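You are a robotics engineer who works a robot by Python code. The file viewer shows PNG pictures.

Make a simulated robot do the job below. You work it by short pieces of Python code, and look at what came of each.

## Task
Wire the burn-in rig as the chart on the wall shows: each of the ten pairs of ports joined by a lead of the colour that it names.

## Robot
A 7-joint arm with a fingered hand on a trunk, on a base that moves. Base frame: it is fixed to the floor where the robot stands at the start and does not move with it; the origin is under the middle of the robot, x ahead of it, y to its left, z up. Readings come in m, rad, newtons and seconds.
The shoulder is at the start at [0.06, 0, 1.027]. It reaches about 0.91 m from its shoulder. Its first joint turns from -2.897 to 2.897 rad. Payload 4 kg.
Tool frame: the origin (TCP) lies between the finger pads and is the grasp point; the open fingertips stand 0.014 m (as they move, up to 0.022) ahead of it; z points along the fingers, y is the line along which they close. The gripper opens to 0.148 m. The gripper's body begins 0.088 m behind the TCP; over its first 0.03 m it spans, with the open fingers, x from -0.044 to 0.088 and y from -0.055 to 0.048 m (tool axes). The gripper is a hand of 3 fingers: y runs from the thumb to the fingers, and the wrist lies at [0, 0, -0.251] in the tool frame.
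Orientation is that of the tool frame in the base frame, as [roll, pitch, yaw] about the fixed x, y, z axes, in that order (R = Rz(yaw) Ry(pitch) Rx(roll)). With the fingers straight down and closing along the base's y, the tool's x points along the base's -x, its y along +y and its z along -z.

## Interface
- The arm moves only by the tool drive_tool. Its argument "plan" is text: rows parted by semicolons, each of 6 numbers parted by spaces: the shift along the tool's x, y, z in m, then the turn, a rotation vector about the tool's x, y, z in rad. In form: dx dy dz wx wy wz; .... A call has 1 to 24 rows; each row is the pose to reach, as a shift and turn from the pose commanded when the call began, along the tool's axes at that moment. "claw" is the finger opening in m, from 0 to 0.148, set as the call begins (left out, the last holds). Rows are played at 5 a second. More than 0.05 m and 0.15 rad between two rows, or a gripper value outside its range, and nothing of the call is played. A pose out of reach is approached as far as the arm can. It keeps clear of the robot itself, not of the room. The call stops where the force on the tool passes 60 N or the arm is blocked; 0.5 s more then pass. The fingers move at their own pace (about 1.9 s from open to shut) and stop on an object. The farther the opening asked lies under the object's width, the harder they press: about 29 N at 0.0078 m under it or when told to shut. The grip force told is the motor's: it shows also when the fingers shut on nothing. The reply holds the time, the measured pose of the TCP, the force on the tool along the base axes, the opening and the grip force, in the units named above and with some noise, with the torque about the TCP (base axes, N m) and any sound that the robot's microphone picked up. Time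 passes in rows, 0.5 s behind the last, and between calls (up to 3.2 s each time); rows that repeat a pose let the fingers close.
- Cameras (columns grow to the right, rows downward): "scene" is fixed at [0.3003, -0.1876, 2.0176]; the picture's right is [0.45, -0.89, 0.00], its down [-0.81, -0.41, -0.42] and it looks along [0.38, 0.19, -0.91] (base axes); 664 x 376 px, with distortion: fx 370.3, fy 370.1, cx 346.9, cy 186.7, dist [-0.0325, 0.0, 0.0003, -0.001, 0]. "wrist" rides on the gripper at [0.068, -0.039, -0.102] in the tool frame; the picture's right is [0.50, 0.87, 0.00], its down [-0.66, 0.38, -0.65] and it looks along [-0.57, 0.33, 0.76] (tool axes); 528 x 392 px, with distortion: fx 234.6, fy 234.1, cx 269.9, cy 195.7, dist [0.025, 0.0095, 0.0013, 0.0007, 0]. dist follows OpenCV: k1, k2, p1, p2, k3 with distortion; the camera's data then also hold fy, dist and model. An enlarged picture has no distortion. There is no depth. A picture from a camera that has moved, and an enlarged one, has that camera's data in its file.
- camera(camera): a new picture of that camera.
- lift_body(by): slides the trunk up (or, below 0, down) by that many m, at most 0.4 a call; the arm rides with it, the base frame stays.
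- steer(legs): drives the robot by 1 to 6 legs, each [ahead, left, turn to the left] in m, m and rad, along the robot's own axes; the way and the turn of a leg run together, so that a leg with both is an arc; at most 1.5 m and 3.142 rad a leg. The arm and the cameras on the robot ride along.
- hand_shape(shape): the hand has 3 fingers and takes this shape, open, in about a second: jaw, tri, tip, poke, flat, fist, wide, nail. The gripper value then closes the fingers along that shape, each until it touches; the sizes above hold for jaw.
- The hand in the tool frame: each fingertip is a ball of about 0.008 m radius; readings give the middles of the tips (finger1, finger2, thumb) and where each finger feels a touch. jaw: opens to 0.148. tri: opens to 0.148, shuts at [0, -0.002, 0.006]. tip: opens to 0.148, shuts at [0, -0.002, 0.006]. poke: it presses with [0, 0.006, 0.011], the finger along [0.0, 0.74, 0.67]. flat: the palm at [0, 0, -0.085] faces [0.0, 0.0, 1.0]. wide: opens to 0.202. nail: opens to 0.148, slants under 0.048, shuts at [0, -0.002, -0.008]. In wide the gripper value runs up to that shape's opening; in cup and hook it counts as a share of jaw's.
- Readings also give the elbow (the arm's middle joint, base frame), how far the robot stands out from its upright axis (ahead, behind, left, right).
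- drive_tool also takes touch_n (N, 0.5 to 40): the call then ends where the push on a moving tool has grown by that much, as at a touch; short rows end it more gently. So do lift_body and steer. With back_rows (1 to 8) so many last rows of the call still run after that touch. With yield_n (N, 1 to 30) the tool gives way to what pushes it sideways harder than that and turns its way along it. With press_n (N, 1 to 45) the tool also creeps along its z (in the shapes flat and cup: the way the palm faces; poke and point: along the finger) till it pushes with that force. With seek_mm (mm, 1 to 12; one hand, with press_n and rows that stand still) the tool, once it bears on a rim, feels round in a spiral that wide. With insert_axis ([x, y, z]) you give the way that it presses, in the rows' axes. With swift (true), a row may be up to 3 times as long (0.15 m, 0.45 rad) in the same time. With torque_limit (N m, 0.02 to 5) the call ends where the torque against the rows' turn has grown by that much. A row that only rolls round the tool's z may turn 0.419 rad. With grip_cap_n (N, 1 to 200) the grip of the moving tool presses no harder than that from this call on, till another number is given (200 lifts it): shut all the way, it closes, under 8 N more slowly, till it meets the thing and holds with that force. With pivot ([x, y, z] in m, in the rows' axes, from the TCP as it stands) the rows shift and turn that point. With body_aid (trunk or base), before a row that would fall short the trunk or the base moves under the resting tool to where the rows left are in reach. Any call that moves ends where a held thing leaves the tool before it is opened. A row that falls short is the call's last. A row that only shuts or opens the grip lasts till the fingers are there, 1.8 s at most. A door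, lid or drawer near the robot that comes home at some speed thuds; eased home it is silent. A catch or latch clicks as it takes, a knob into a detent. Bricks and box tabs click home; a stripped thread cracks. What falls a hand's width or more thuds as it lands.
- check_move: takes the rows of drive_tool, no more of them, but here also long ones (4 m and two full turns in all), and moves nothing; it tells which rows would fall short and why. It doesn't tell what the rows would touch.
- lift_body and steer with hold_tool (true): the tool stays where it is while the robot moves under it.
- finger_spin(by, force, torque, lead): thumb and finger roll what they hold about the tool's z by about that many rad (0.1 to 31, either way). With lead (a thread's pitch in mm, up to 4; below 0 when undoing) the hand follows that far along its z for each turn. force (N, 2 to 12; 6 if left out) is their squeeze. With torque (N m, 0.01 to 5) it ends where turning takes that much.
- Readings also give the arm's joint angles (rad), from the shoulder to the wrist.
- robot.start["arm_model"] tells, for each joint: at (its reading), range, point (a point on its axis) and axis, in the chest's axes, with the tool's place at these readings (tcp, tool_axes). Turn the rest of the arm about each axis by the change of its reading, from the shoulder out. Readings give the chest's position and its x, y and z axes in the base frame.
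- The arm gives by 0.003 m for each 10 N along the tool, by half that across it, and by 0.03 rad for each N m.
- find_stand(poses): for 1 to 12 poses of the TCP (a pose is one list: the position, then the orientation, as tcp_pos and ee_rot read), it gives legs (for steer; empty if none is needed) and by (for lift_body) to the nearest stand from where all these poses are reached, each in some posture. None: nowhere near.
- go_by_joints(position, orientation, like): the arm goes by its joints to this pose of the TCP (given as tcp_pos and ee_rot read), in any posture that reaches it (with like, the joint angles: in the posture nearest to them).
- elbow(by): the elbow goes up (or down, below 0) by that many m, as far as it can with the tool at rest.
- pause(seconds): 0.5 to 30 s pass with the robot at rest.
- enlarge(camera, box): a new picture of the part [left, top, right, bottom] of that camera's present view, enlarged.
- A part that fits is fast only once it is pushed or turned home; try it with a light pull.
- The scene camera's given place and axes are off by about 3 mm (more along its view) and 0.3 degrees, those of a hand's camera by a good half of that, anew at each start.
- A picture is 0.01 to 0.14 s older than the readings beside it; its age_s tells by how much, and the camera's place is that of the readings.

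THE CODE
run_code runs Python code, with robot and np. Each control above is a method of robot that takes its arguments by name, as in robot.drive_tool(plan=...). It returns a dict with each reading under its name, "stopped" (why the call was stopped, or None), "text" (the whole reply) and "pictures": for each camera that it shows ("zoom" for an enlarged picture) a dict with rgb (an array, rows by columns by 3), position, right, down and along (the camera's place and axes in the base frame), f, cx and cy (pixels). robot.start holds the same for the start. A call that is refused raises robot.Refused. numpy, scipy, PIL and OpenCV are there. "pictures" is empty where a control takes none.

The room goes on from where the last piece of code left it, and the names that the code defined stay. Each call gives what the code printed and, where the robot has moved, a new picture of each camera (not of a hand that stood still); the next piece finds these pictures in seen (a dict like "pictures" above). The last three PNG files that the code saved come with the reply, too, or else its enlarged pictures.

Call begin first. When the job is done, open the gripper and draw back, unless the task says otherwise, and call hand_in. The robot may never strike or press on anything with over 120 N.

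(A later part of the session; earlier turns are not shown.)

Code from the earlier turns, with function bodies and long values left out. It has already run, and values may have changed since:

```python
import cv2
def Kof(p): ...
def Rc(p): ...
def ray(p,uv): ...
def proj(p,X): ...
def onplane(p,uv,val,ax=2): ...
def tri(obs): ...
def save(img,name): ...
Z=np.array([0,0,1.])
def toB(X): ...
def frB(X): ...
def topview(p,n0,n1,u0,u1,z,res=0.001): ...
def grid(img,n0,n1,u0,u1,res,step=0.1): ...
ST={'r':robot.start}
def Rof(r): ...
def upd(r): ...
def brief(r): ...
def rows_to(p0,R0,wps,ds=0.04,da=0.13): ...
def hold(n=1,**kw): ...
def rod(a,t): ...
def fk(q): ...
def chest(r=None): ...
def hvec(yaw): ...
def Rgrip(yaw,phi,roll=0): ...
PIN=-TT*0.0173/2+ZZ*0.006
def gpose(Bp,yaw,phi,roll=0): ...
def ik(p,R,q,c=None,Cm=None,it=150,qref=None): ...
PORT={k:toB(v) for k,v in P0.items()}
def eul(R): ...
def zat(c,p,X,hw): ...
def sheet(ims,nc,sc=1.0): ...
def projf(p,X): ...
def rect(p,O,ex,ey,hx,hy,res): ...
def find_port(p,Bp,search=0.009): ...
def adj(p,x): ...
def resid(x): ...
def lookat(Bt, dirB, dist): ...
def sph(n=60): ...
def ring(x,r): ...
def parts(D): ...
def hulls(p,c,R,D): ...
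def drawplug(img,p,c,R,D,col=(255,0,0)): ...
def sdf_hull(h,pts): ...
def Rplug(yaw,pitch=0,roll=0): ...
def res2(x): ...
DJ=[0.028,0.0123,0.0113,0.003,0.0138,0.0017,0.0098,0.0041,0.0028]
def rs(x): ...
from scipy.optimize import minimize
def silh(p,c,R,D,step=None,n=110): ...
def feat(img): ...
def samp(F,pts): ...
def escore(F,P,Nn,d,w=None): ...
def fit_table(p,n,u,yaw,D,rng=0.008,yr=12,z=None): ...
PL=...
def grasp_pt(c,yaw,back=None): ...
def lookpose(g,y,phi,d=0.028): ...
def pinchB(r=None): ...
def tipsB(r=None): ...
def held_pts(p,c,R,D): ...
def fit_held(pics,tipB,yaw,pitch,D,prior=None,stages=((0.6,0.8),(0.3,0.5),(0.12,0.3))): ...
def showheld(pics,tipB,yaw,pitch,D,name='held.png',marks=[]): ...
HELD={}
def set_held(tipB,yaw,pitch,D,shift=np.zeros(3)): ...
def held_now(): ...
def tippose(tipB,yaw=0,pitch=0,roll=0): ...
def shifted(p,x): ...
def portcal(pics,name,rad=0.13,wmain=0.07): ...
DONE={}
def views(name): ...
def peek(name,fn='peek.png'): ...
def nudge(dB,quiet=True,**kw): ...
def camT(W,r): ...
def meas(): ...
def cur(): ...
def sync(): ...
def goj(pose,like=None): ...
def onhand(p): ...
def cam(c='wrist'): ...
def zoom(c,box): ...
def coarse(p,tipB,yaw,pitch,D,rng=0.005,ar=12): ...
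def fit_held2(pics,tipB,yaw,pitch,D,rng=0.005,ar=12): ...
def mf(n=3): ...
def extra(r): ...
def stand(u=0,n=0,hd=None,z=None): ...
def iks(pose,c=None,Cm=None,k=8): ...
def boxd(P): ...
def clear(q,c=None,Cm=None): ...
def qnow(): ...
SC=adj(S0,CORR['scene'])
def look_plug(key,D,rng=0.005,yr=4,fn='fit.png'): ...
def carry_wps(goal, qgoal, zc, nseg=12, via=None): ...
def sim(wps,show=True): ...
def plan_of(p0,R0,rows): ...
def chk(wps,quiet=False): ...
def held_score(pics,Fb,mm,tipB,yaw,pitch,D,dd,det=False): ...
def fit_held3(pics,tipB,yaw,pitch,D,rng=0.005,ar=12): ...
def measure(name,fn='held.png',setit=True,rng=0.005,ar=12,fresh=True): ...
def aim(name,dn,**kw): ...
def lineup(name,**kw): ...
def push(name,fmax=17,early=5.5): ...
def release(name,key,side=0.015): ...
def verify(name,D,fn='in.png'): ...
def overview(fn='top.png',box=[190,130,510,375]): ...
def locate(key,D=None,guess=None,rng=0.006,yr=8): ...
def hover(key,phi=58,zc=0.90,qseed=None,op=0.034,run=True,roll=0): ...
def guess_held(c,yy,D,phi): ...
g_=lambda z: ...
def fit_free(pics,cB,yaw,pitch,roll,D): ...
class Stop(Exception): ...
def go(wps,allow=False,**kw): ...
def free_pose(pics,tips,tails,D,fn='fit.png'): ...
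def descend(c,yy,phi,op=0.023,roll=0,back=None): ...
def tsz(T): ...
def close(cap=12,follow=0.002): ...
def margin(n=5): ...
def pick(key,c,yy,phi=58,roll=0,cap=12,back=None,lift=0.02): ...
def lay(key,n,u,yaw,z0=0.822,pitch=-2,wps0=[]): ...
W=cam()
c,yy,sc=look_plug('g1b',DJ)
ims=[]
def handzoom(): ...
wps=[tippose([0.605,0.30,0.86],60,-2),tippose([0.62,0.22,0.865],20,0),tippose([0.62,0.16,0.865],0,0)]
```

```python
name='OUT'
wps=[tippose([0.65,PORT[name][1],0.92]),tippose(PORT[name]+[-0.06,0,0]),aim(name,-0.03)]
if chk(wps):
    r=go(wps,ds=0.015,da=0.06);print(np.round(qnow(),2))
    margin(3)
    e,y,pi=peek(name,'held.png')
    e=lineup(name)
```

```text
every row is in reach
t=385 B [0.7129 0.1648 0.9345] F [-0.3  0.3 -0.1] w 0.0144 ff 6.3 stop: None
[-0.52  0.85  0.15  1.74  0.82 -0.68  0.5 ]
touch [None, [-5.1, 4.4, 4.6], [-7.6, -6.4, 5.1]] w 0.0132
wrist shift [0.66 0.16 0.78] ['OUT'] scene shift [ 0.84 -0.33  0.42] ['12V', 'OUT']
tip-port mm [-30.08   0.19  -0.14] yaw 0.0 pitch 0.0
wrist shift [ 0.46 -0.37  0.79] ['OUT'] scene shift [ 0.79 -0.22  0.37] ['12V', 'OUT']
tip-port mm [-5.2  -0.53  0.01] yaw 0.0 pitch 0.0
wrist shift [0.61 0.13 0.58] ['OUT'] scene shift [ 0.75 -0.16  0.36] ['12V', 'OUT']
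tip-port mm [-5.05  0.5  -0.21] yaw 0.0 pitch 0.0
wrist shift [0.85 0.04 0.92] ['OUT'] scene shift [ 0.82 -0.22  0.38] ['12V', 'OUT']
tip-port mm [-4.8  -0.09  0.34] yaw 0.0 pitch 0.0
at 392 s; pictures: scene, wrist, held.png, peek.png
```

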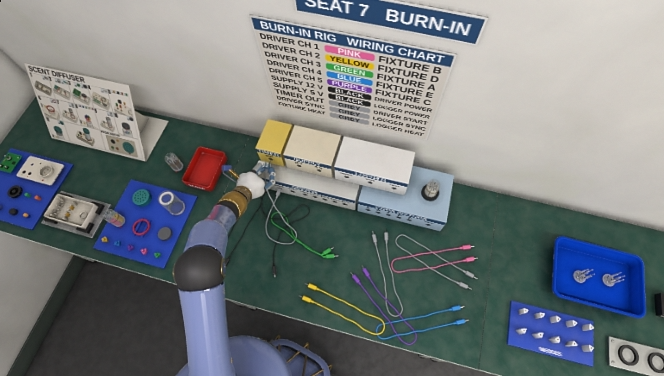

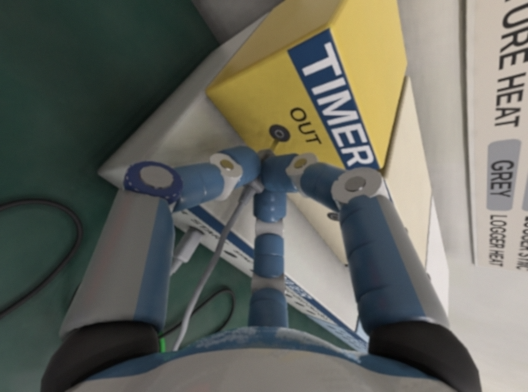

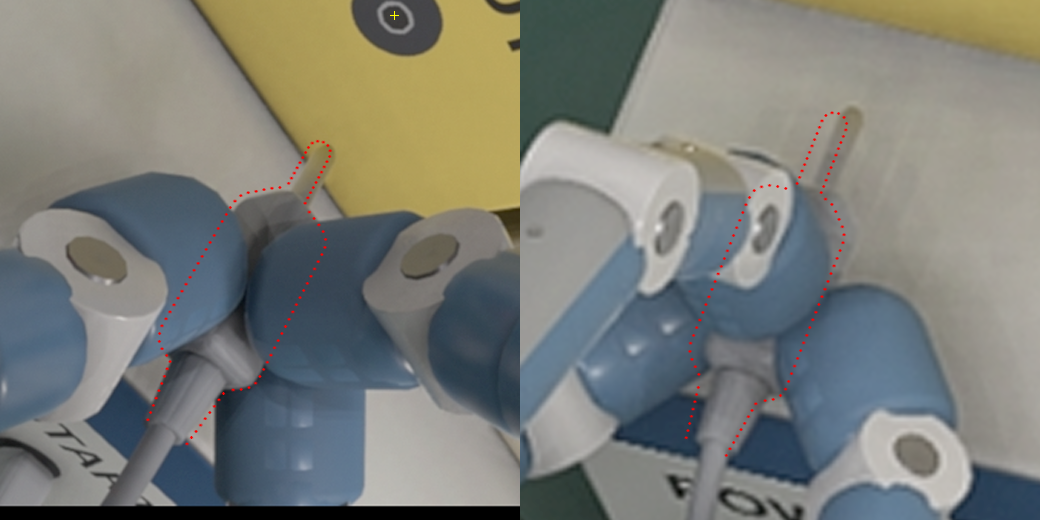

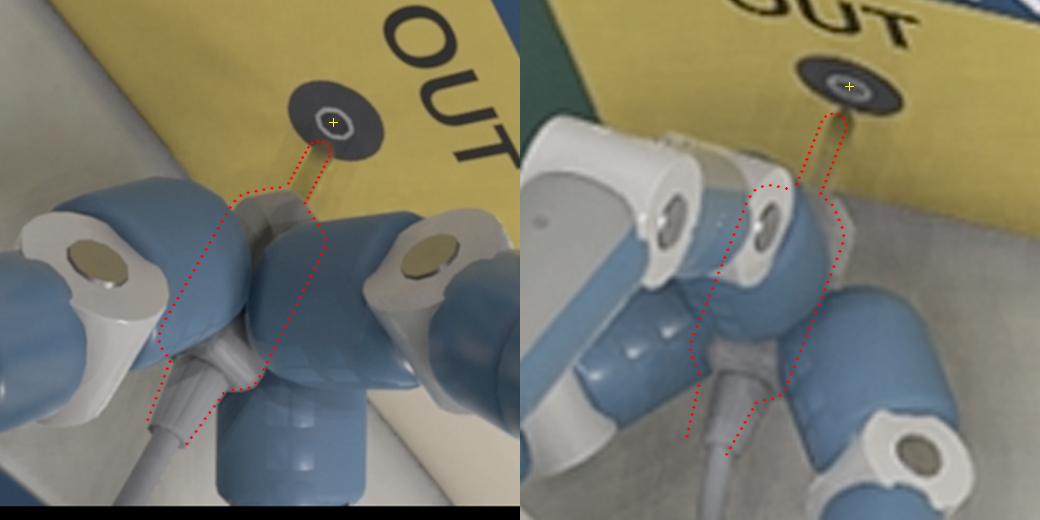

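```python
def escore2(F,P,Nn,d,s=0.3):
    return np.tanh(np.linalg.norm(samp(F,P-Nn*d)-samp(F,P+Nn*d),axis=1)/s).mean()
def refine(name,fn='peek.png',fresh=True,setit=True):
    zp,zq,xw=views(name) if fresh else ST['v'][:3];tb,y,pi=held_now();tb=tb+toB(xw);D=HELD['D'];off=D[0]/2+D[4]
    pics=[zp,zq];mm=[p['f']/((frB(tb)-p['position'])@p['along'])*0.001 for p in pics]
    Fb=[cv2.GaussianBlur(feat(p['rgb']),(0,0),max(0.15*m,0.7)) for p,m in zip(pics,mm)]
    v=toB(frB(tb)-zp['position']);v/=np.linalg.norm(v)
    def sc(t,y,pi,which=(0,1)):
        R=Rplug(y,pi);c=frB(t)-R[:,0]*off;s=[]
        for i in which:
            P,Nn,ID=silh(pics[i],c,R,D);front=(ID==0)&((P-projf(pics[i],c))@(projf(pics[i],frB(t))-projf(pics[i],c))>0)
            for m,w in((ID==1,1.0),(ID==2,0.6),(front,0.4)):
                s.append(w*escore2(Fb[i],P[m],Nn[m],max(0.35*mm[i],1.0)) if m.any() else 0)
        return s
    L=np.arange(-0.005,0.0051,0.0002);S=[sum(sc(tb+v*l,y,pi,(1,))) for l in L];l=L[int(np.argmax(S))]
    x0=np.r_[(tb+v*l)*1e3,y/1.5,pi/1.5]
    o=minimize(lambda x:-sum(sc(x[:3]/1e3,x[3]*1.5,x[4]*1.5))+0.03*np.sum((x-x0)**2),x0,method='Nelder-Mead',options=dict(initial_simplex=np.vstack([x0,x0+np.eye(5)*0.35]),xatol=0.03,fatol=1e-3,maxfev=300))
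    t,y2,p2=o.x[:3]/1e3,o.x[3]*1.5,o.x[4]*1.5
    print('refine: along ray %.1f, change'%(l*1e3),np.round((t-tb)*1e3,2),'tip-port',np.round((t-PORT[name])*1e3,2),'yaw %.1f pitch %.1f'%(y2,p2),np.round(sc(t,y2,p2),2))
    showheld(pics,t,y2,p2,D,fn,[PORT[name]])
    if setit: set_held(t,y2,p2,D,xw)
    return t-PORT[name],y2,p2
e,y,pi=refine(name,'held.png',fresh=False)
nudge([-0.003,0,0]);r=go(aim(name,-0.004),ds=0.002)
e,y,pi=refine(name)
```

```text
refine: along ray 2.0, change [ 1.35 -1.01 -0.55] tip-port [-3.45 -1.1  -0.22] yaw 0.1 pitch 0.3 [0.62 0.4  0.17 0.58 0.25 0.24]
held: tip(t,s,z) [ 7.7139 -2.499  37.0281] ax [ 0.4904 -0.0728  0.8684] phi 60.5
t=394 B [0.7384 0.1656 0.9366] F [ 0.   0.  -0.8] w 0.014 ff 7.5 stop: None
wrist shift [0.73 0.09 0.74] ['OUT'] scene shift [ 0.78 -0.24  0.33] ['12V', 'OUT']
refine: along ray -0.0, change [0.31 0.1  0.02] tip-port [-3.82  0.15 -0.16] yaw 0.2 pitch 0.3 [0.63 0.4  0.16 0.57 0.25 0.23]
held: tip(t,s,z) [ 7.8786 -2.6175 37.2812] ax [ 0.4956 -0.0765  0.8652] phi 60.2
at 394 s; pictures: scene, wrist, held.png, peek.png
```

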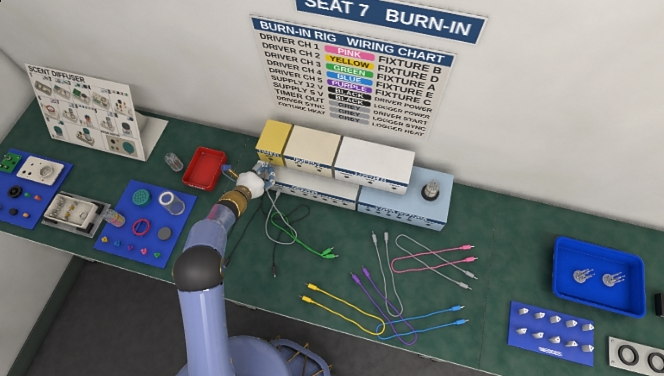

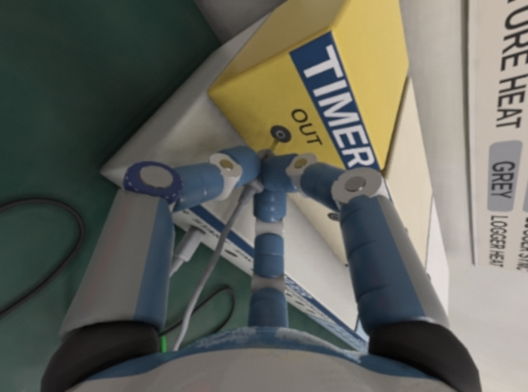

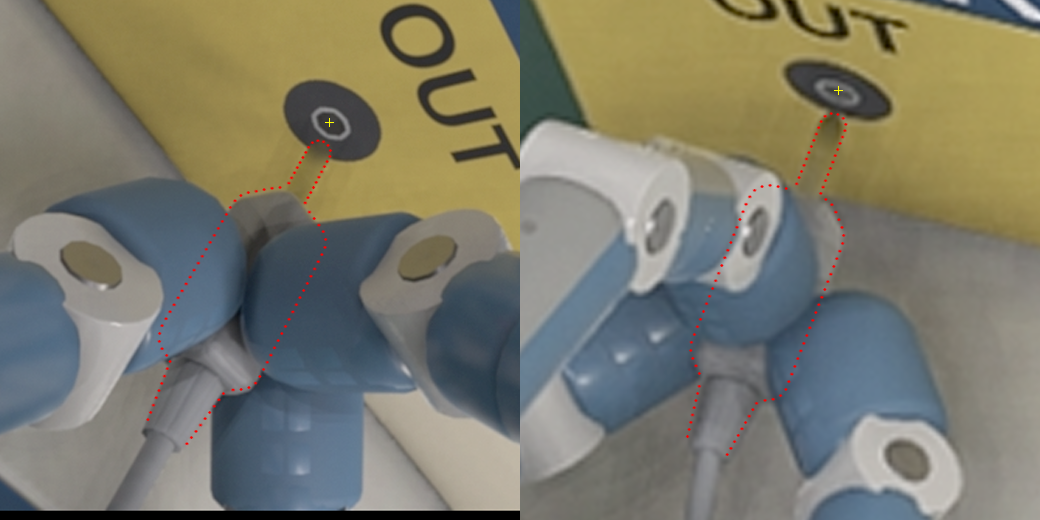

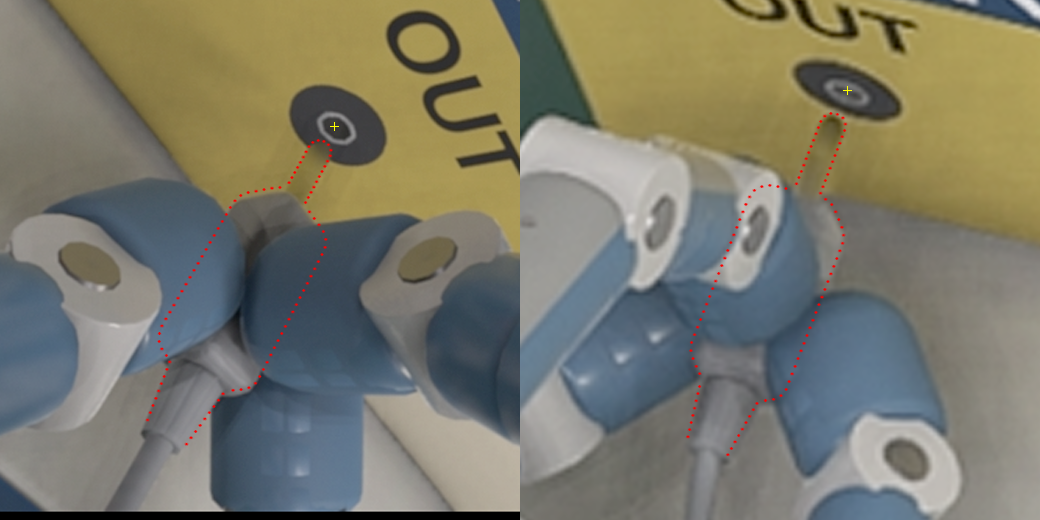

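```python
def push(name,fmax=17,early=5.5,extra_d=0.011):
    x0=toB(ST['v'][2]);D=HELD['D'];log=[];snap=False
    dep=lambda:(held_now()[0]+x0-PORT[name])[0]
    if dep()<-0.002: nudge([-0.001-dep(),0,0],ds=0.001)
    for i in range(24):
        r1=nudge([0.0015,0,0],ds=0.001,tol=0.02);f,r=mf(2);d=dep()
        log.append('%.1f:%.1f/%.1f/%.1f(%.0f)'%(d*1e3,-f[0],f[1],f[2],r['finger_force']))
        if any('snap' in l or 'click' in l for l in extra(r1)+extra(r)): snap=True;break
        if -f[0]>fmax or (-f[0]>early and d<0.0055) or d>D[4]+extra_d or np.hypot(f[1],f[2])>7: break
    print(' '.join(log));print('SNAP' if snap else 'NO SNAP','ff',r['finger_force'],tsz(r.get('touch')))
    return snap,f
snap,f=push(name)
if snap: release(name,'g1b')
else: peek(name)
```

```text
>> ['heard: snap']
0.5:0.3/-0.0/0.2(6) 2.0:-0.2/-0.0/-0.0(6) 3.5:0.6/-0.0/0.1(7) 5.0:1.8/0.4/0.5(10) 6.5:3.3/0.2/0.7(15) 8.0:3.8/0.3/1.2(15) 9.5:2.7/-0.3/1.2(15) 11.0:4.7/0.2/1.4(14) 12.5:6.2/-0.3/1.9(15) 14.0:8.2/0.1/1.7(15) 15.5:9.7/-0.4/1.9(15) 17.0:11.7/-0.5/2.1(15) 18.5:8.8/-0.5/1.6(14)
SNAP ff 14.5 [[-2.0, -0.1, 7.4], [-6.1, 6.0, 4.2], [-6.3, -6.7, 3.7]]
seat force [-8.5 -0.8  1.6]
open [ 0.2 -0.4  0.4] 0.018 [None, [-0.0093, 0.0006, 0.0044], [-0.0036, -0.0087, 0.0048]]
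at 425 s; pictures: scene, wrist, in.png
```

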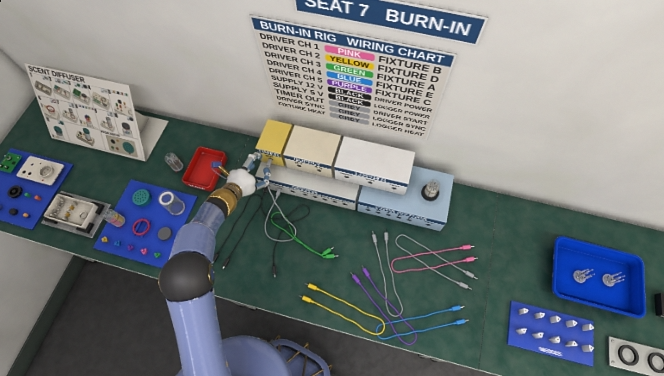

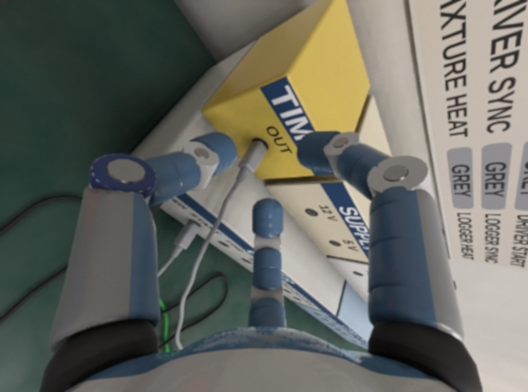

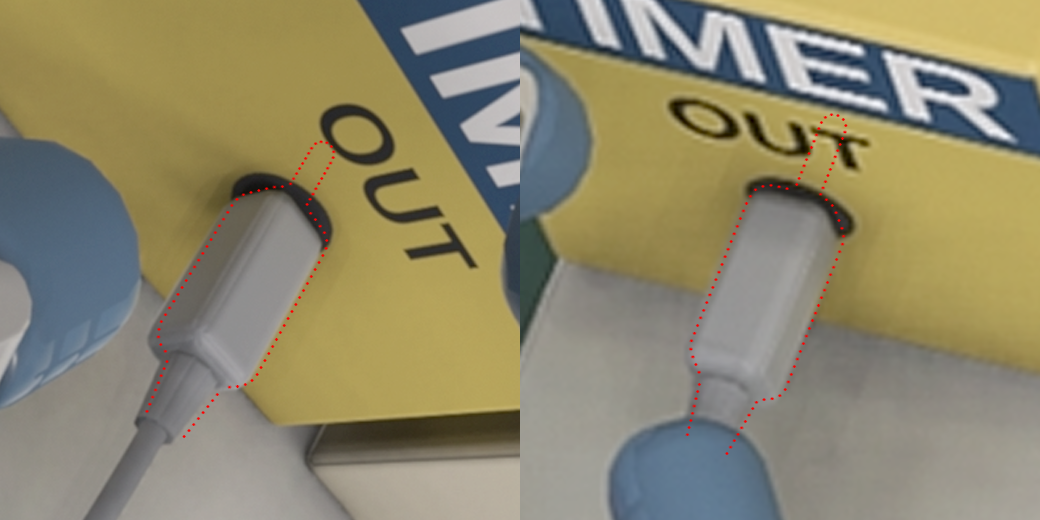

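```python
def release(name,key,side=0.015,op=0.0205):
    nudge([0.001,0,0],tol=0.02);f,r=mf(2);print('seat force',np.round(f,1))
    nudge([-max(0,min(0.004,(-f[0]-2)*0.00035)),0,0],ds=0.002,tol=0.02)
    r=hold(1,claw=op);f,r=mf(3);print('open',np.round(f,1),r['width'],tsz(r.get('touch')))
    if r.get('touch') and r['touch'][1] is not None and r['touch'][2] is not None:
        r=hold(1,claw=op+0.004);f,r=mf(3);print('open',np.round(f,1),r['width'],tsz(r.get('touch')))
    DONE[name]=key;D=HELD['D'];HELD.clear()
    r=nudge([-0.004,0,0.016],ds=0.003)
    r=nudge([-0.03,side,0.022],ds=0.01,claw=0.04)
    verify(name,D)
r=go([gpose([0.64,0.22,1.0],0,55),gpose([0.56,0.32,1.0],0,50)])
overview()
b=zat('scene',SC,frB([0.60,0.03,0.806]),55);save(g_(b),'b.png')
```

```text
t=426 B [0.5598 0.3196 1.0089] F [-0.1 -0.5  0.2] w 0.0387 ff 0.1 stop: None
at 426 s; pictures: scene, wrist, top.png, b.png
```

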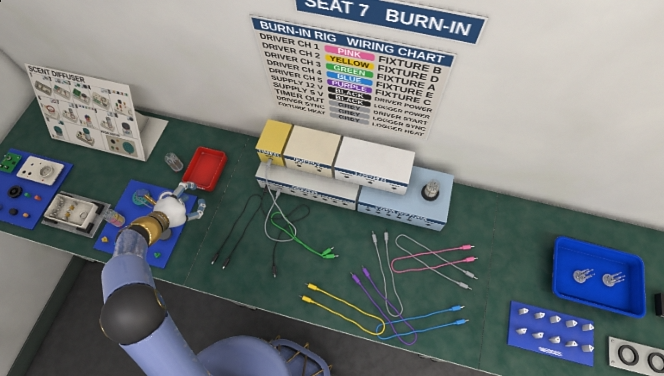

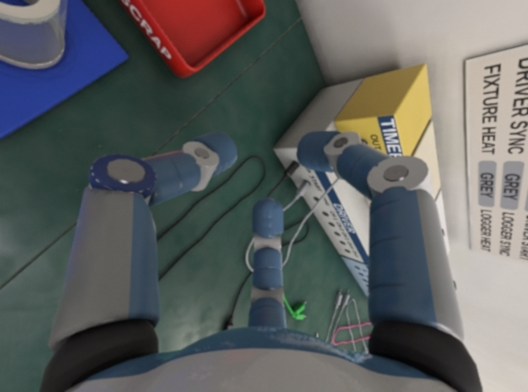

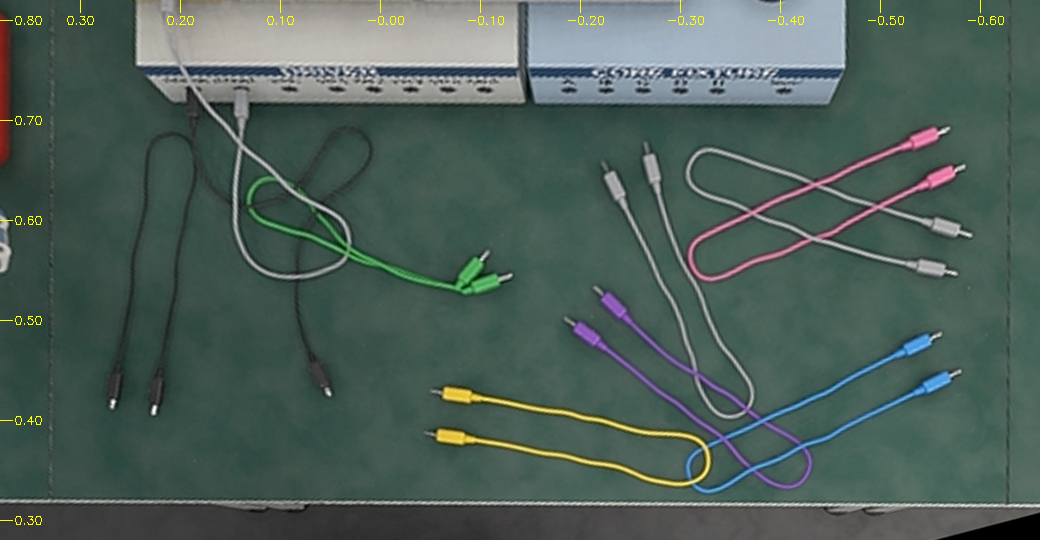

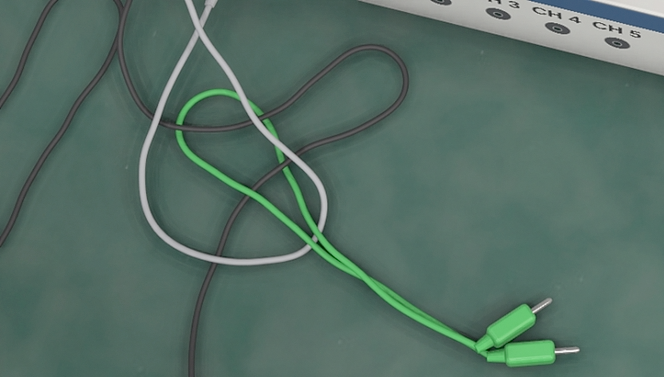

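```python
z,c1,y1,sc=locate('gr1',guess=(0.552,-0.092,-50),rng=0.005,yr=12)
z,c2,y2,sc=locate('gr2',guess=(0.538,-0.107,-72),rng=0.005,yr=12)
save(drawplug(drawplug(g_(z),z,frB(c1),Rplug(y1),DJ),z,frB(c2),Rplug(y2),DJ),'a.png')
print(qnow())
if hover('gr1',phi=30,zc=0.97,qseed=[-0.1,0.8,0.0,1.7,2.0,-0.7,-0.3]):
    c,yy,sc=look_plug('gr1',DJ)
```

```text
scene gr1 [ 0.5481 -0.0918  0.8062] -40.7 0.83
scene gr2 [ 0.5356 -0.1065  0.8062] -70.5 0.84
[-0.834  0.572  0.257  1.838  1.58  -0.717 -0.026]
q goal [-0.17  0.61  0.06  2.09  1.64 -0.37  0.04] 7.418900995392885e-06 {'wrist': 0.175, 'fore': 0.175, 'palm': 0.063, 'cam': 0.107}
every row is in reach
least clearance 0.087
t=432 B [ 0.559  -0.0826  0.8436] F [-0.2 -0.2 -0.3] w 0.0338 ff 0.0 stop: None
[-0.39  0.73 -0.18  2.04  1.57 -0.24  0.21]
plug gr1 [ 0.548  -0.092   0.8062] -35.2 score 0.72 vs map [-0.1 -0.2] 5.6
at 432 s; pictures: scene, wrist, a.png, fit.png
```

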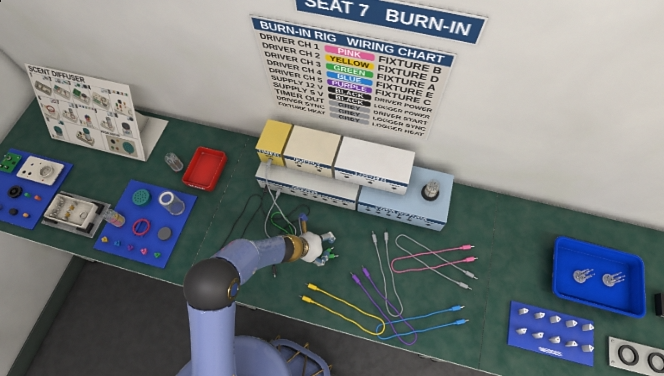

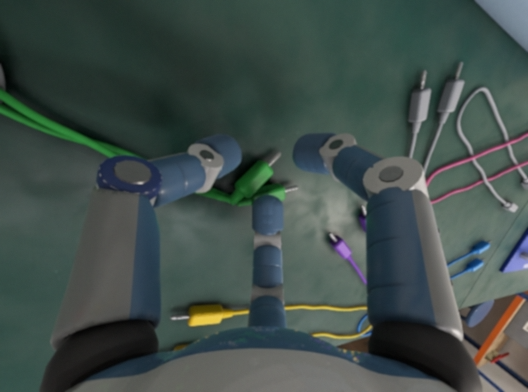

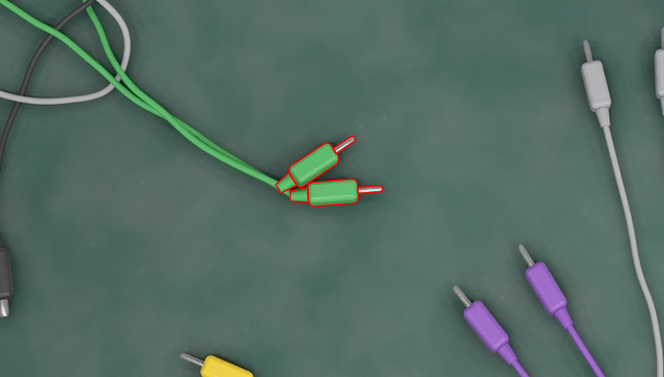

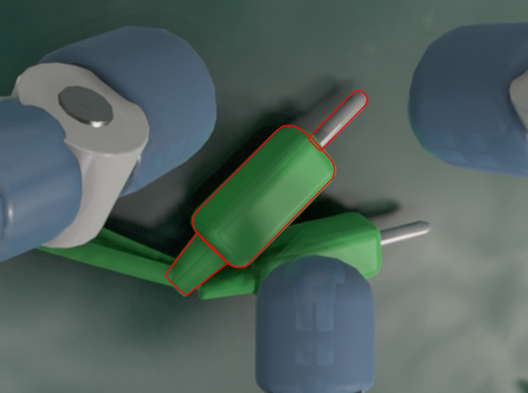

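```python
yy=-38
g=grasp_pt([c[0],c[1],0.8095],yy,-0.007)+toB(np.cross(Z,hvec(yy)))*0.001
r=go(gpose(g+[0,0,0.02],yy,30),claw=0.019,ds=0.01);hold(2)
for dz in np.arange(0.012,-0.003,-0.0015):
    r=go(gpose(g+[0,0,dz],yy,30),quiet=True);f0,r=mf(2);print(round(dz,4),np.round(f0,1),tsz(r.get('touch')))
    if f0[2]>5: break
a=zoom('wrist',[195,115,335,219]);save(g_(a),'a.png')
```

```text
t=433 B [ 0.5564 -0.0984  0.8396] F [ 0.6 -0.7 -0.2] w 0.0204 ff 0.1 stop: None
0.012 [-0.2  0.3  0. ] None
0.0105 [ 0.1 -0.1 -0.2] None
0.009 [0.  0.4 1.2] [None, [-12.8, 14.7, 11.7], None]
0.0075 [-0.2  0.4  5.5] [None, [-13.5, 14.7, 11.6], None]
at 438 s; pictures: scene, wrist, a.png
```

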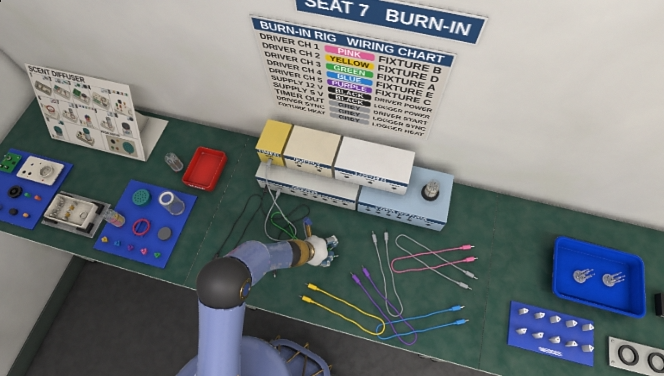

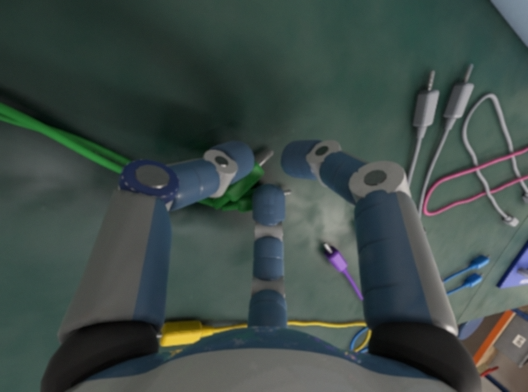

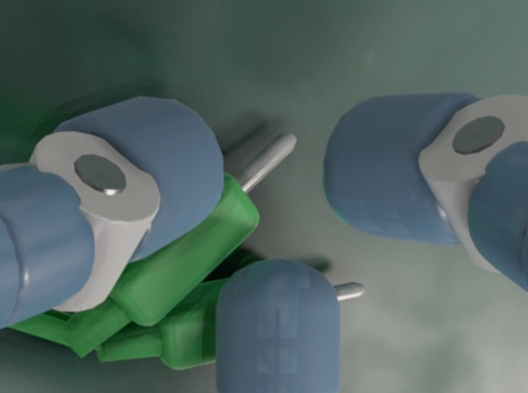

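```python
nudge([0,0,0.015],ds=0.005)
r=hold(3,claw=0.04)
def fpose(Bp,R,i):
    return frB(np.array(Bp,float))-R@np.array(ST['tips'][i]),R
ST['tips']=ST['r']['fingertips']
R=Rgrip(-45,25,25);print(toB(np.array(ST['tips'])@R.T))
h2=toB(hvec(y2));t0_=np.array([c2[0],c2[1],0.8205])+h2*0.004
wps=[fpose(t0_+[0,0,0.015],R,1),fpose(t0_+h2*0.07,R,1)];sim(wps);chk(wps)
r=go(wps[0],ds=0.01,da=0.06)
for dz in np.arange(0.004,-0.004,-0.001):
    r=go(fpose(t0_+[0,0,dz],R,1),quiet=True,ds=0.004);f0,r=mf(2);print(round(dz,4),np.round(f0,1),tsz(r.get('touch')))
    if f0[2]>2.5: break
a=zoom('wrist',[195,135,335,239])
r=nudge(h2*0.02,ds=0.003,quiet=False);f0,r=mf(2);print(f0,tsz(r.get('touch')))
b=zoom('wrist',[195,135,335,239]);save(sheet([g_(a),g_(b)],2),'a.png')
```

```text
[[ 0.018  -0.0216  0.0057]
 [-0.0194 -0.0049 -0.0201]
 [ 0.0113  0.0263  0.0006]]
[ 0.555 -0.099  0.847] yaw -3 pitch -55 [ 0.48  0.75  0.53  2.18  0.47 -0.34  1.05] 0.0 0.095
[ 0.579 -0.165  0.832] yaw -3 pitch -55 [ 0.57  0.83  0.48  2.02  0.36 -0.22  1.01] 0.0 0.08
every row is in reach
t=443 B [ 0.5563 -0.1045  0.8555] F [-0.2  0.1 -0.4] w 0.0397 ff 0.1 stop: None
0.004 [0.1 0.1 0.1] None
0.003 [-0.4  0.4  0. ] None
0.002 [ 0.1 -0.  -0. ] None
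0.001 [ 0.6  0.  -0.2] None
0.0 [0.3 0.2 0. ] None
-0.001 [-0.1  0.4  0.2] [None, [-20.8, 27.6, 10.7], None]
-0.002 [0.1 0.3 0.3] [None, [-20.7, 27.2, 11.9], None]
-0.003 [-0.6  0.1  2. ] [None, [-21.4, 25.5, 11.0], None]
t=453 B [ 0.5617 -0.1231  0.8378] F [-0.6 -0.5 -0.1] w 0.0399 ff 0.1 stop: None
[-0.1362 -0.0628  0.1   ] None
at 453 s; pictures: scene, wrist, a.png
```

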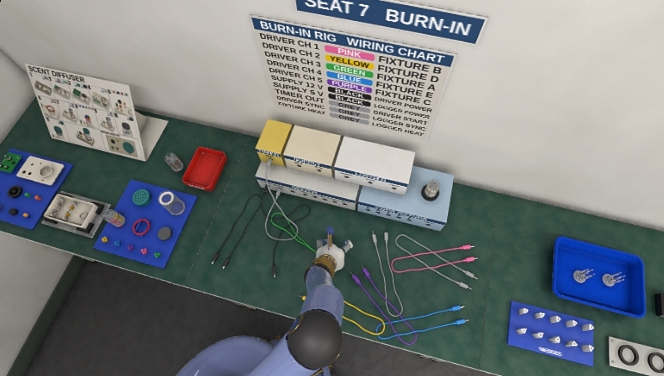

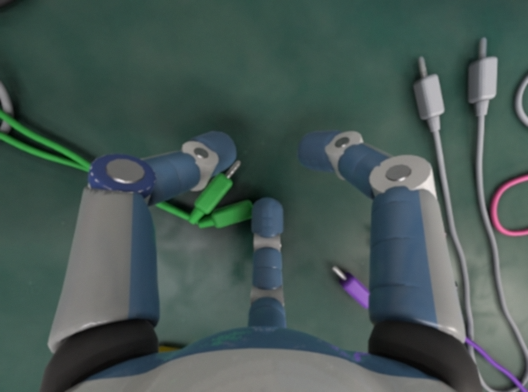

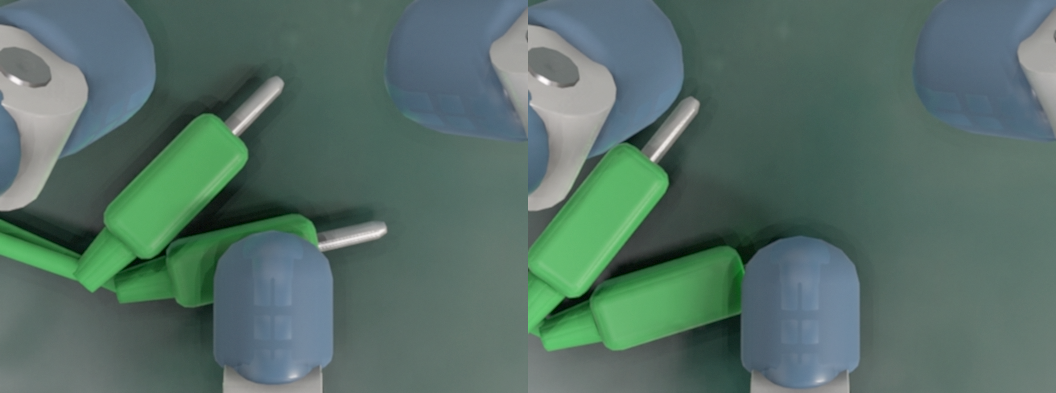

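```python
nudge([0,0,0.05],ds=0.02)
r=hold(6,claw=0.12);r=hold(2);ST['tips']=r['fingertips'];print(r['fingertips'])
R=Rgrip(65,0,0);ax=np.cross(Z,hvec(-55));R=rod(ax,np.radians(15))@R
print(toB(np.array(ST['tips'])@R.T))
vq=np.array([0.560,-0.122,0.85])
goal=fpose(vq,R,1);qg,e=ik(*goal,qnow());print(qg,e,clear(qg),qnow())
wps=[goal];sim(rows_to(*cur(),wps,0.1,0.5))
if chk(wps):
    r=go(wps,ds=0.02,da=0.1)
    upd(robot.pause(seconds=0.5));W=cam();zp=zat('wrist',W,frB([0.545,-0.10,0.806]),60)
    c1,y1,s1=fit_table(zp,*PL['gr1'],DJ,0.004,8);c2,y2,s2=fit_table(zp,*PL['gr2'],DJ,0.004,8);print(c1,y1,s1,c2,y2,s2)
    save(drawplug(drawplug(g_(zp),zp,frB(c1),Rplug(y1),DJ),zp,frB(c2),Rplug(y2),DJ),'a.png')
```

```text
[[0.059, 0.0341, 0.0058], [-0.059, 0.0336, 0.0063], [-0.0004, -0.0676, 0.0048]]
[[ 0.0286  0.062   0.0032]
 [ 0.0364 -0.0526 -0.0237]
 [-0.0674 -0.0062  0.004 ]]
[ 0.1377  0.8072  0.1933  1.5897  0.0492  0.9462 -0.3208] 1.7359282947878011e-06 {'wrist': 0.197, 'fore': 0.197, 'palm': 0.129, 'cam': 0.173} [ 0.513  0.649  0.513  2.161  0.518 -0.222  0.993]
[ 0.551 -0.108  0.876] yaw 15 pitch -59 [0.59 0.68 0.55 2.08 0.27 0.02 0.81] 0.0 0.128
[ 0.541 -0.1    0.874] yaw 35 pitch -63 [0.62 0.73 0.58 1.97 0.08 0.29 0.6 ] 0.0 0.129
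[ 0.533 -0.092  0.871] yaw 58 pitch -68 [ 0.59  0.78  0.59  1.83 -0.06  0.55  0.39] 0.0 0.13
[ 0.525 -0.084  0.869] yaw 88 pitch -73 [ 0.51  0.84  0.59  1.7  -0.19  0.78  0.17] 0.0 0.13
[ 0.519 -0.076  0.867] yaw 125 pitch -75 [ 0.4   0.89  0.58  1.59 -0.31  0.98 -0.05] 0.0 0.129
every row is in reach
t=462 B [ 0.5209 -0.0698  0.8749] F [ 0.3 -0.4 -0.1] w 0.1169 ff 0.0 stop: None
[ 0.5491 -0.0946  0.8062] -30.65015412728677 0.7995834946632385 [ 0.536  -0.1087  0.8062] -65.99090909102476 0.8964653015136719
at 462 s; pictures: scene, wrist, a.png
```

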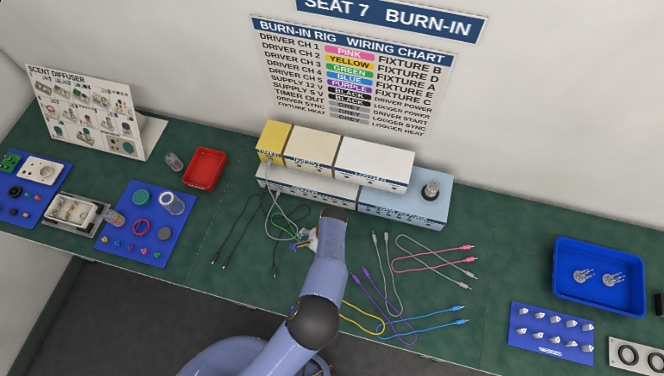

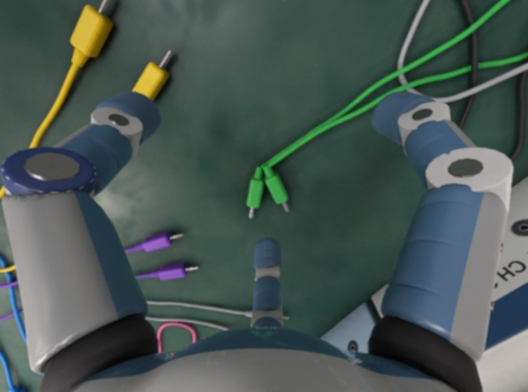

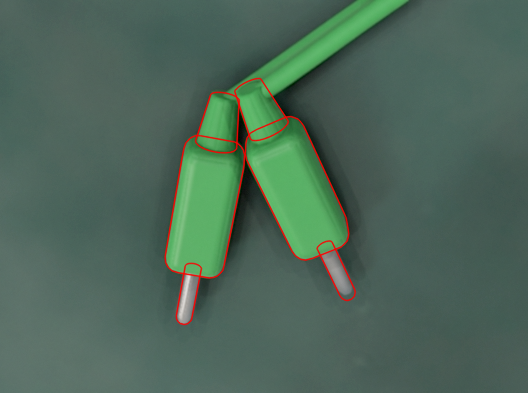

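```python
hb=toB(hvec(-48));mid=np.array([0.5425,-0.1017,0.0])
st=mid+hb*0.030
r=go(fpose(st+[0,0,0.82],R,1),ds=0.01)
for z in np.arange(0.814,0.805,-0.001):
    r=go(fpose(st+[0,0,z],R,1),quiet=True,ds=0.003);f0,r=mf(2)
    if f0[2]>1.2: break
print(z,f0,r.get('touch'));z+=0.0015
r=go(fpose(st+[0,0,z],R,1),quiet=True)
r=go(fpose(mid-hb*0.002+[0,0,z],R,1),ds=0.003,touch_n=6);W1=cam()
r=go(fpose(mid-hb*0.004+toB(hvec(45))*0.05+[0,0,z],R,1),ds=0.003,touch_n=6);W2=cam()
nudge([0,0,0.05],ds=0.01);upd(robot.pause(seconds=0.5));W=cam()
save(sheet([W1['rgb'],W2['rgb']],2),'b.png')
save(grid(topview(W,0.48,0.66,-0.18,0.0,0.806,0.0003),0.48,0.66,-0.18,0.0,0.0003,0.02),'a.png')
```

```text
t=464 B [ 0.5262 -0.0711  0.8447] F [-0.   0.3  0.3] w 0.1169 ff 0.2 stop: None
0.8069999999999999 [0.0643 0.1089 2.    ] [None, [-0.0623, 0.0348, 0.0142], None]
t=475 B [ 0.5043 -0.0473  0.8335] F [ 0.1 -0.4 -0.6] w 0.1188 ff 0.0 stop: None
t=478 B [ 0.5369 -0.0096  0.8317] F [-0.1 -0.2 -1.1] w 0.1188 ff 0.1 stop: None
at 480 s; pictures: scene, wrist, b.png, a.png
```

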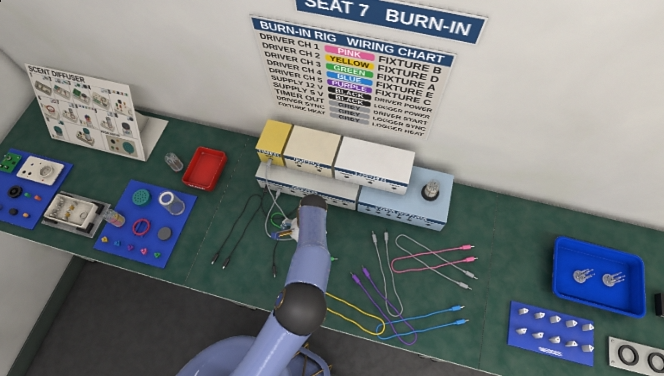

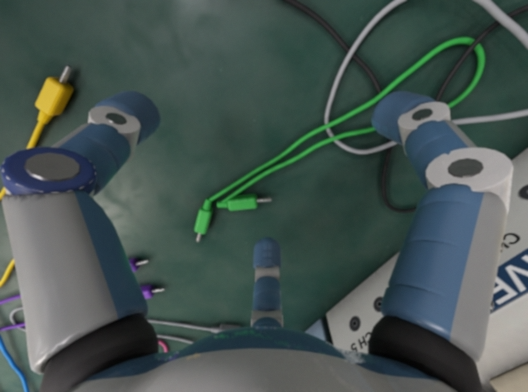

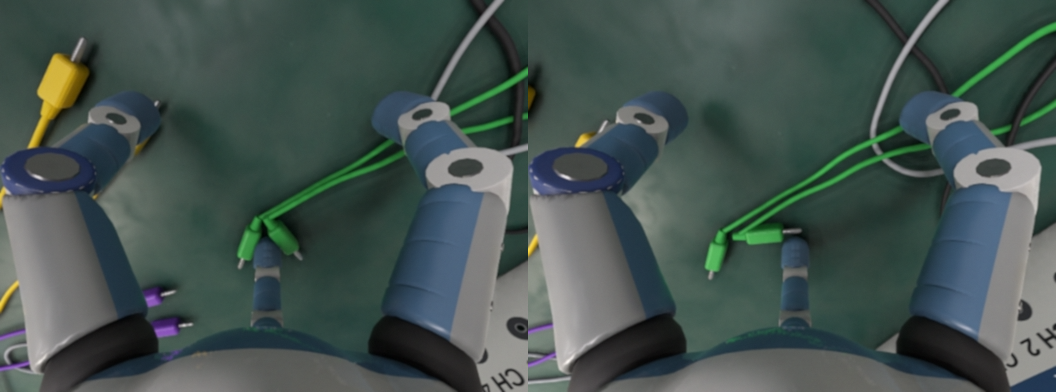

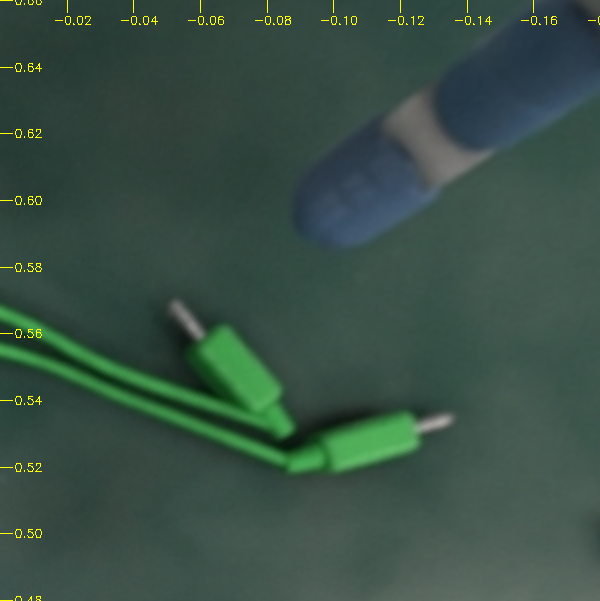

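```python
r=nudge([0,0,0.03],claw=0.034);r=hold(4)
PL['gr1']=(0.548,-0.071,40);PL['gr2']=(0.526,-0.110,-77)
if hover('gr1',phi=50,zc=0.90):
    c,yy,sc=look_plug('gr1',DJ,0.005,8)
    m=pick('gr1',c,yy,50,lift=0.01,cap=12,back=0.004)
```

```text
q goal [ 1.11  1.13  1.    2.09  0.02  0.09 -0.45] 4.6839013574994606e-08 {'wrist': 0.12, 'fore': 0.12, 'palm': 0.04, 'cam': 0.094}
every row is in reach
least clearance 0.062
t=487 B [ 0.5316 -0.066   0.8415] F [-0.2  0.6  0.8] w 0.0332 ff 0.1 stop: None
[ 1.1   1.23  0.95  2.12 -0.13  0.   -0.39]
plug gr1 [ 0.5476 -0.0699  0.8062] 40.6 score 0.82 vs map [-0.4  1.1] 0.6
down at pinch z 0.8065 F [0.1 2.6 5.6] w 0.0194 touch None
closed: w 0.0095 ff 11.7 F [-2.2  2.3  7.7] tips [[3.6, -1.5, 4.9], [-4.9, 11.0, 5.4], [-6.9, -10.8, 5.5]] touch [[2.5, 1.4, 13.0], [-5.8, 5.6, 5.3], [-7.2, -5.5, 5.3]]
margin 1.8 mm top ahead 4.1 touch [[-2.6, 1.2, 7.9], [-5.4, 6.7, 5.1], [-6.8, -5.2, 4.8]] top tip [-0.  -0.7  4.6] w 0.0087 ff 12.2
at 505 s; pictures: scene, wrist, fit.png
```

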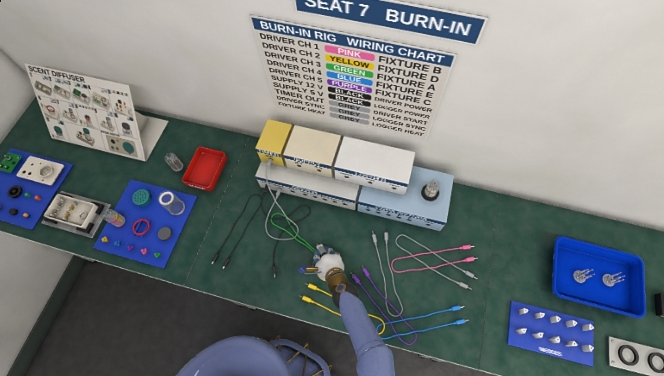

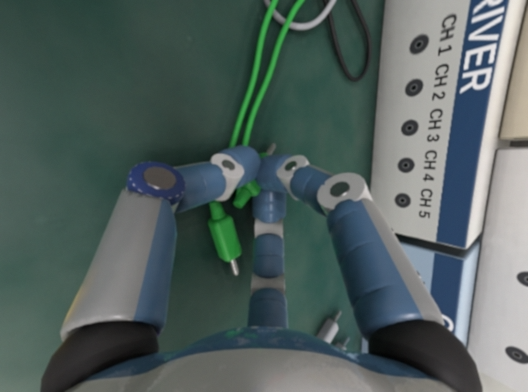

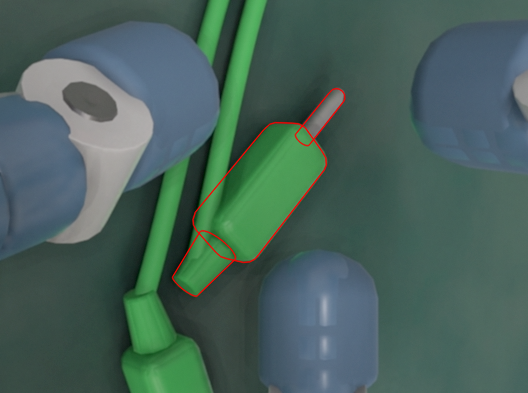

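```python
def laysafe(key,n,u,yaw,wps0=[],z0=0.815):
    try: lay(key,n,u,yaw,z0=z0,wps0=wps0)
    except Stop as e:
        print('let go early');HELD.clear();p=toB(cur()[0]+cur()[1]@PIN);a=toB(cur()[1][:,2]);y=np.degrees(np.arctan2(a[1],a[0]));PL[key]=(p[0],p[1],y)
        nudge([0,0,0.02],ds=0.005,claw=0.034)
def survey(key,phi=58,hw=0.06):
    n,u,y=PL[key];r=go(lookpose(grasp_pt([n,u,0.8095],y),y,phi,0.04),claw=0.05,ds=0.01,da=0.08,quiet=True);hold(2)
    W=cam();save(grid(topview(W,n-hw,n+hw,u-hw,u+hw,0.806,0.00025),n-hw,n+hw,u-hw,u+hw,0.00025,0.02),'a.png')
wps=[tippose([0.605,-0.065,0.815],20,-2),tippose([0.63,-0.10,0.815],-20,-2)]
sim(wps+[tippose([0.64,-0.133,0.815],-55,-2)])
if chk(wps+[tippose([0.64,-0.133,0.815],-55,-2)]):
    laysafe('gr1',0.625,-0.11,-55,wps)
    survey('gr1')
    c,yy,sc=look_plug('gr1',DJ,0.008,16)
```

```text
[ 0.571 -0.077  0.818] yaw 20 pitch -2 [ 1.16  1.52  0.99  2.16 -0.2  -0.44 -0.38] 0.0 0.03
[ 0.597 -0.087  0.818] yaw -20 pitch -2 [ 0.82  1.66  1.07  2.17  0.1  -1.41 -0.21] 0.0 0.03
[ 0.62  -0.104  0.818] yaw -55 pitch -2 [ 0.43  1.68  1.18  1.76  0.5  -1.85  0.08] 0.0 0.03
every row is in reach
t=512 B [ 0.6177 -0.1034  0.8307] F [0.6 0.3 0.2] w 0.0083 ff 12.4 stop: None
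>> ['stopped in row 2: the held thing left the tool; the commanded pose is now the measured one']
laid at 0.808 [-1.8  0.   7.4]
plug gr1 [ 0.6187 -0.1097  0.8062] -58.1 score 0.81 vs map [-6.3  0.3] -3.1
at 521 s; pictures: scene, wrist, a.png, fit.png
```

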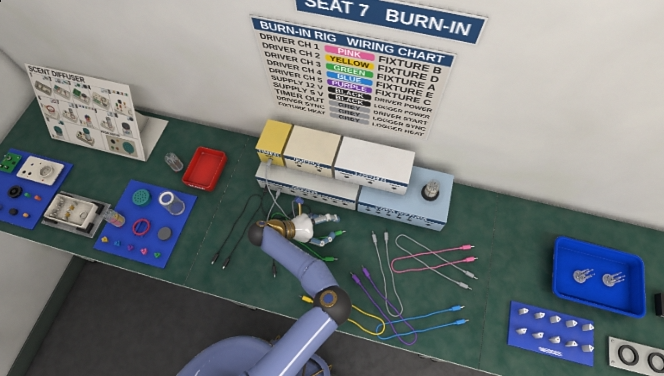

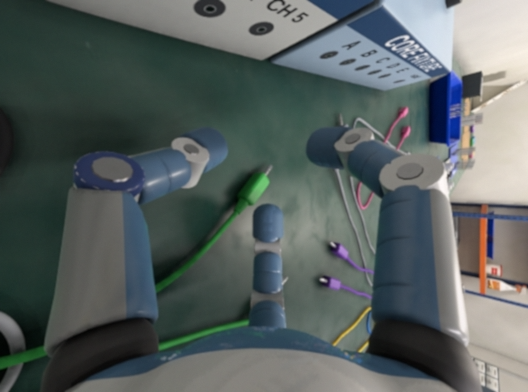

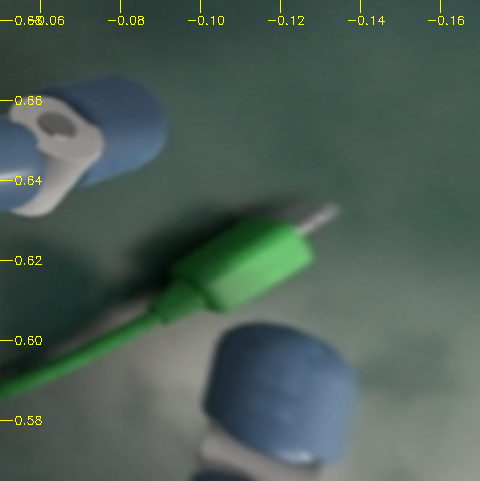

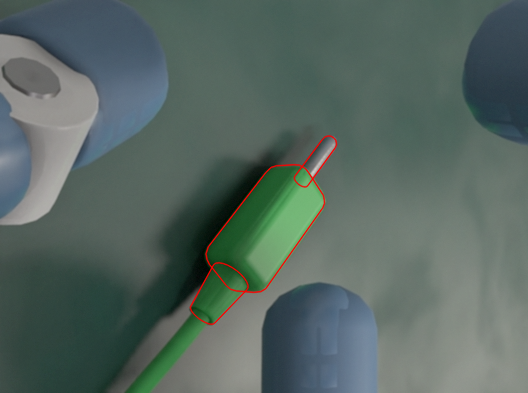

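```python
def tidy(by=0.3):
    r=upd(robot.elbow(by=by));print('elbow',np.round(toB(r['elbow']),3),np.round(qnow(),2),r['stopped'],extra(r),'tcp-cmd',np.round(toB(meas()[0]-cur()[0])*1e3,1))
print(qnow(),ST['r']['elbow'])
PL['gr1']=(c[0],c[1],yy)
tidy()
r=go(lookpose(grasp_pt([c[0],c[1],0.8095],yy),yy,60),ds=0.01,claw=0.034);hold(2)
c,yy,sc=look_plug('gr1',DJ)
m=pick('gr1',c,yy,60,lift=0.015,cap=15)
```

```text
[ 0.398  1.627  1.244  1.744  0.609 -1.831  0.049] [0.383, -0.0979, 1.0841]
elbow [0.365 0.007 1.261] [-0.24  1.03  0.25  1.74  1.33 -1.08  0.55] None ['out of reach, approached as far as the arm can: row 1'] tcp-cmd [ 0.9  0.2 -0.4]
t=523 B [ 0.6235 -0.0894  0.8378] F [-0.1 -0.6  0.1] w 0.0385 ff 6.7 stop: None
plug gr1 [ 0.6193 -0.1096  0.8062] -58.3 score 0.82 vs map [0.6 0.1] -0.2
down at pinch z 0.8065 F [1.5 0.1 5.6] w 0.0193 touch [None, [-25.7, 29.5, -4.2], [-14.0, -13.2, 15.1]]
closed: w 0.0119 ff 14.4 F [ 0.1 -0.6  5.6] tips [[4.3, -0.6, 4.6], [-4.1, 12.7, 3.5], [-5.4, -11.0, 4.4]] touch [[1.1, 0.4, 11.1], [-4.4, 6.8, 3.5], [-6.3, -4.2, 3.8]]
margin 2.7 mm top ahead 4.7 touch [[-1.3, -0.4, 7.0], [-5.5, 6.7, 3.9], [-6.1, -4.8, 4.1]] top tip [ 3.  -0.1  3.7] w 0.011 ff 10.3
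at 541 s; pictures: scene, wrist, fit.png
```

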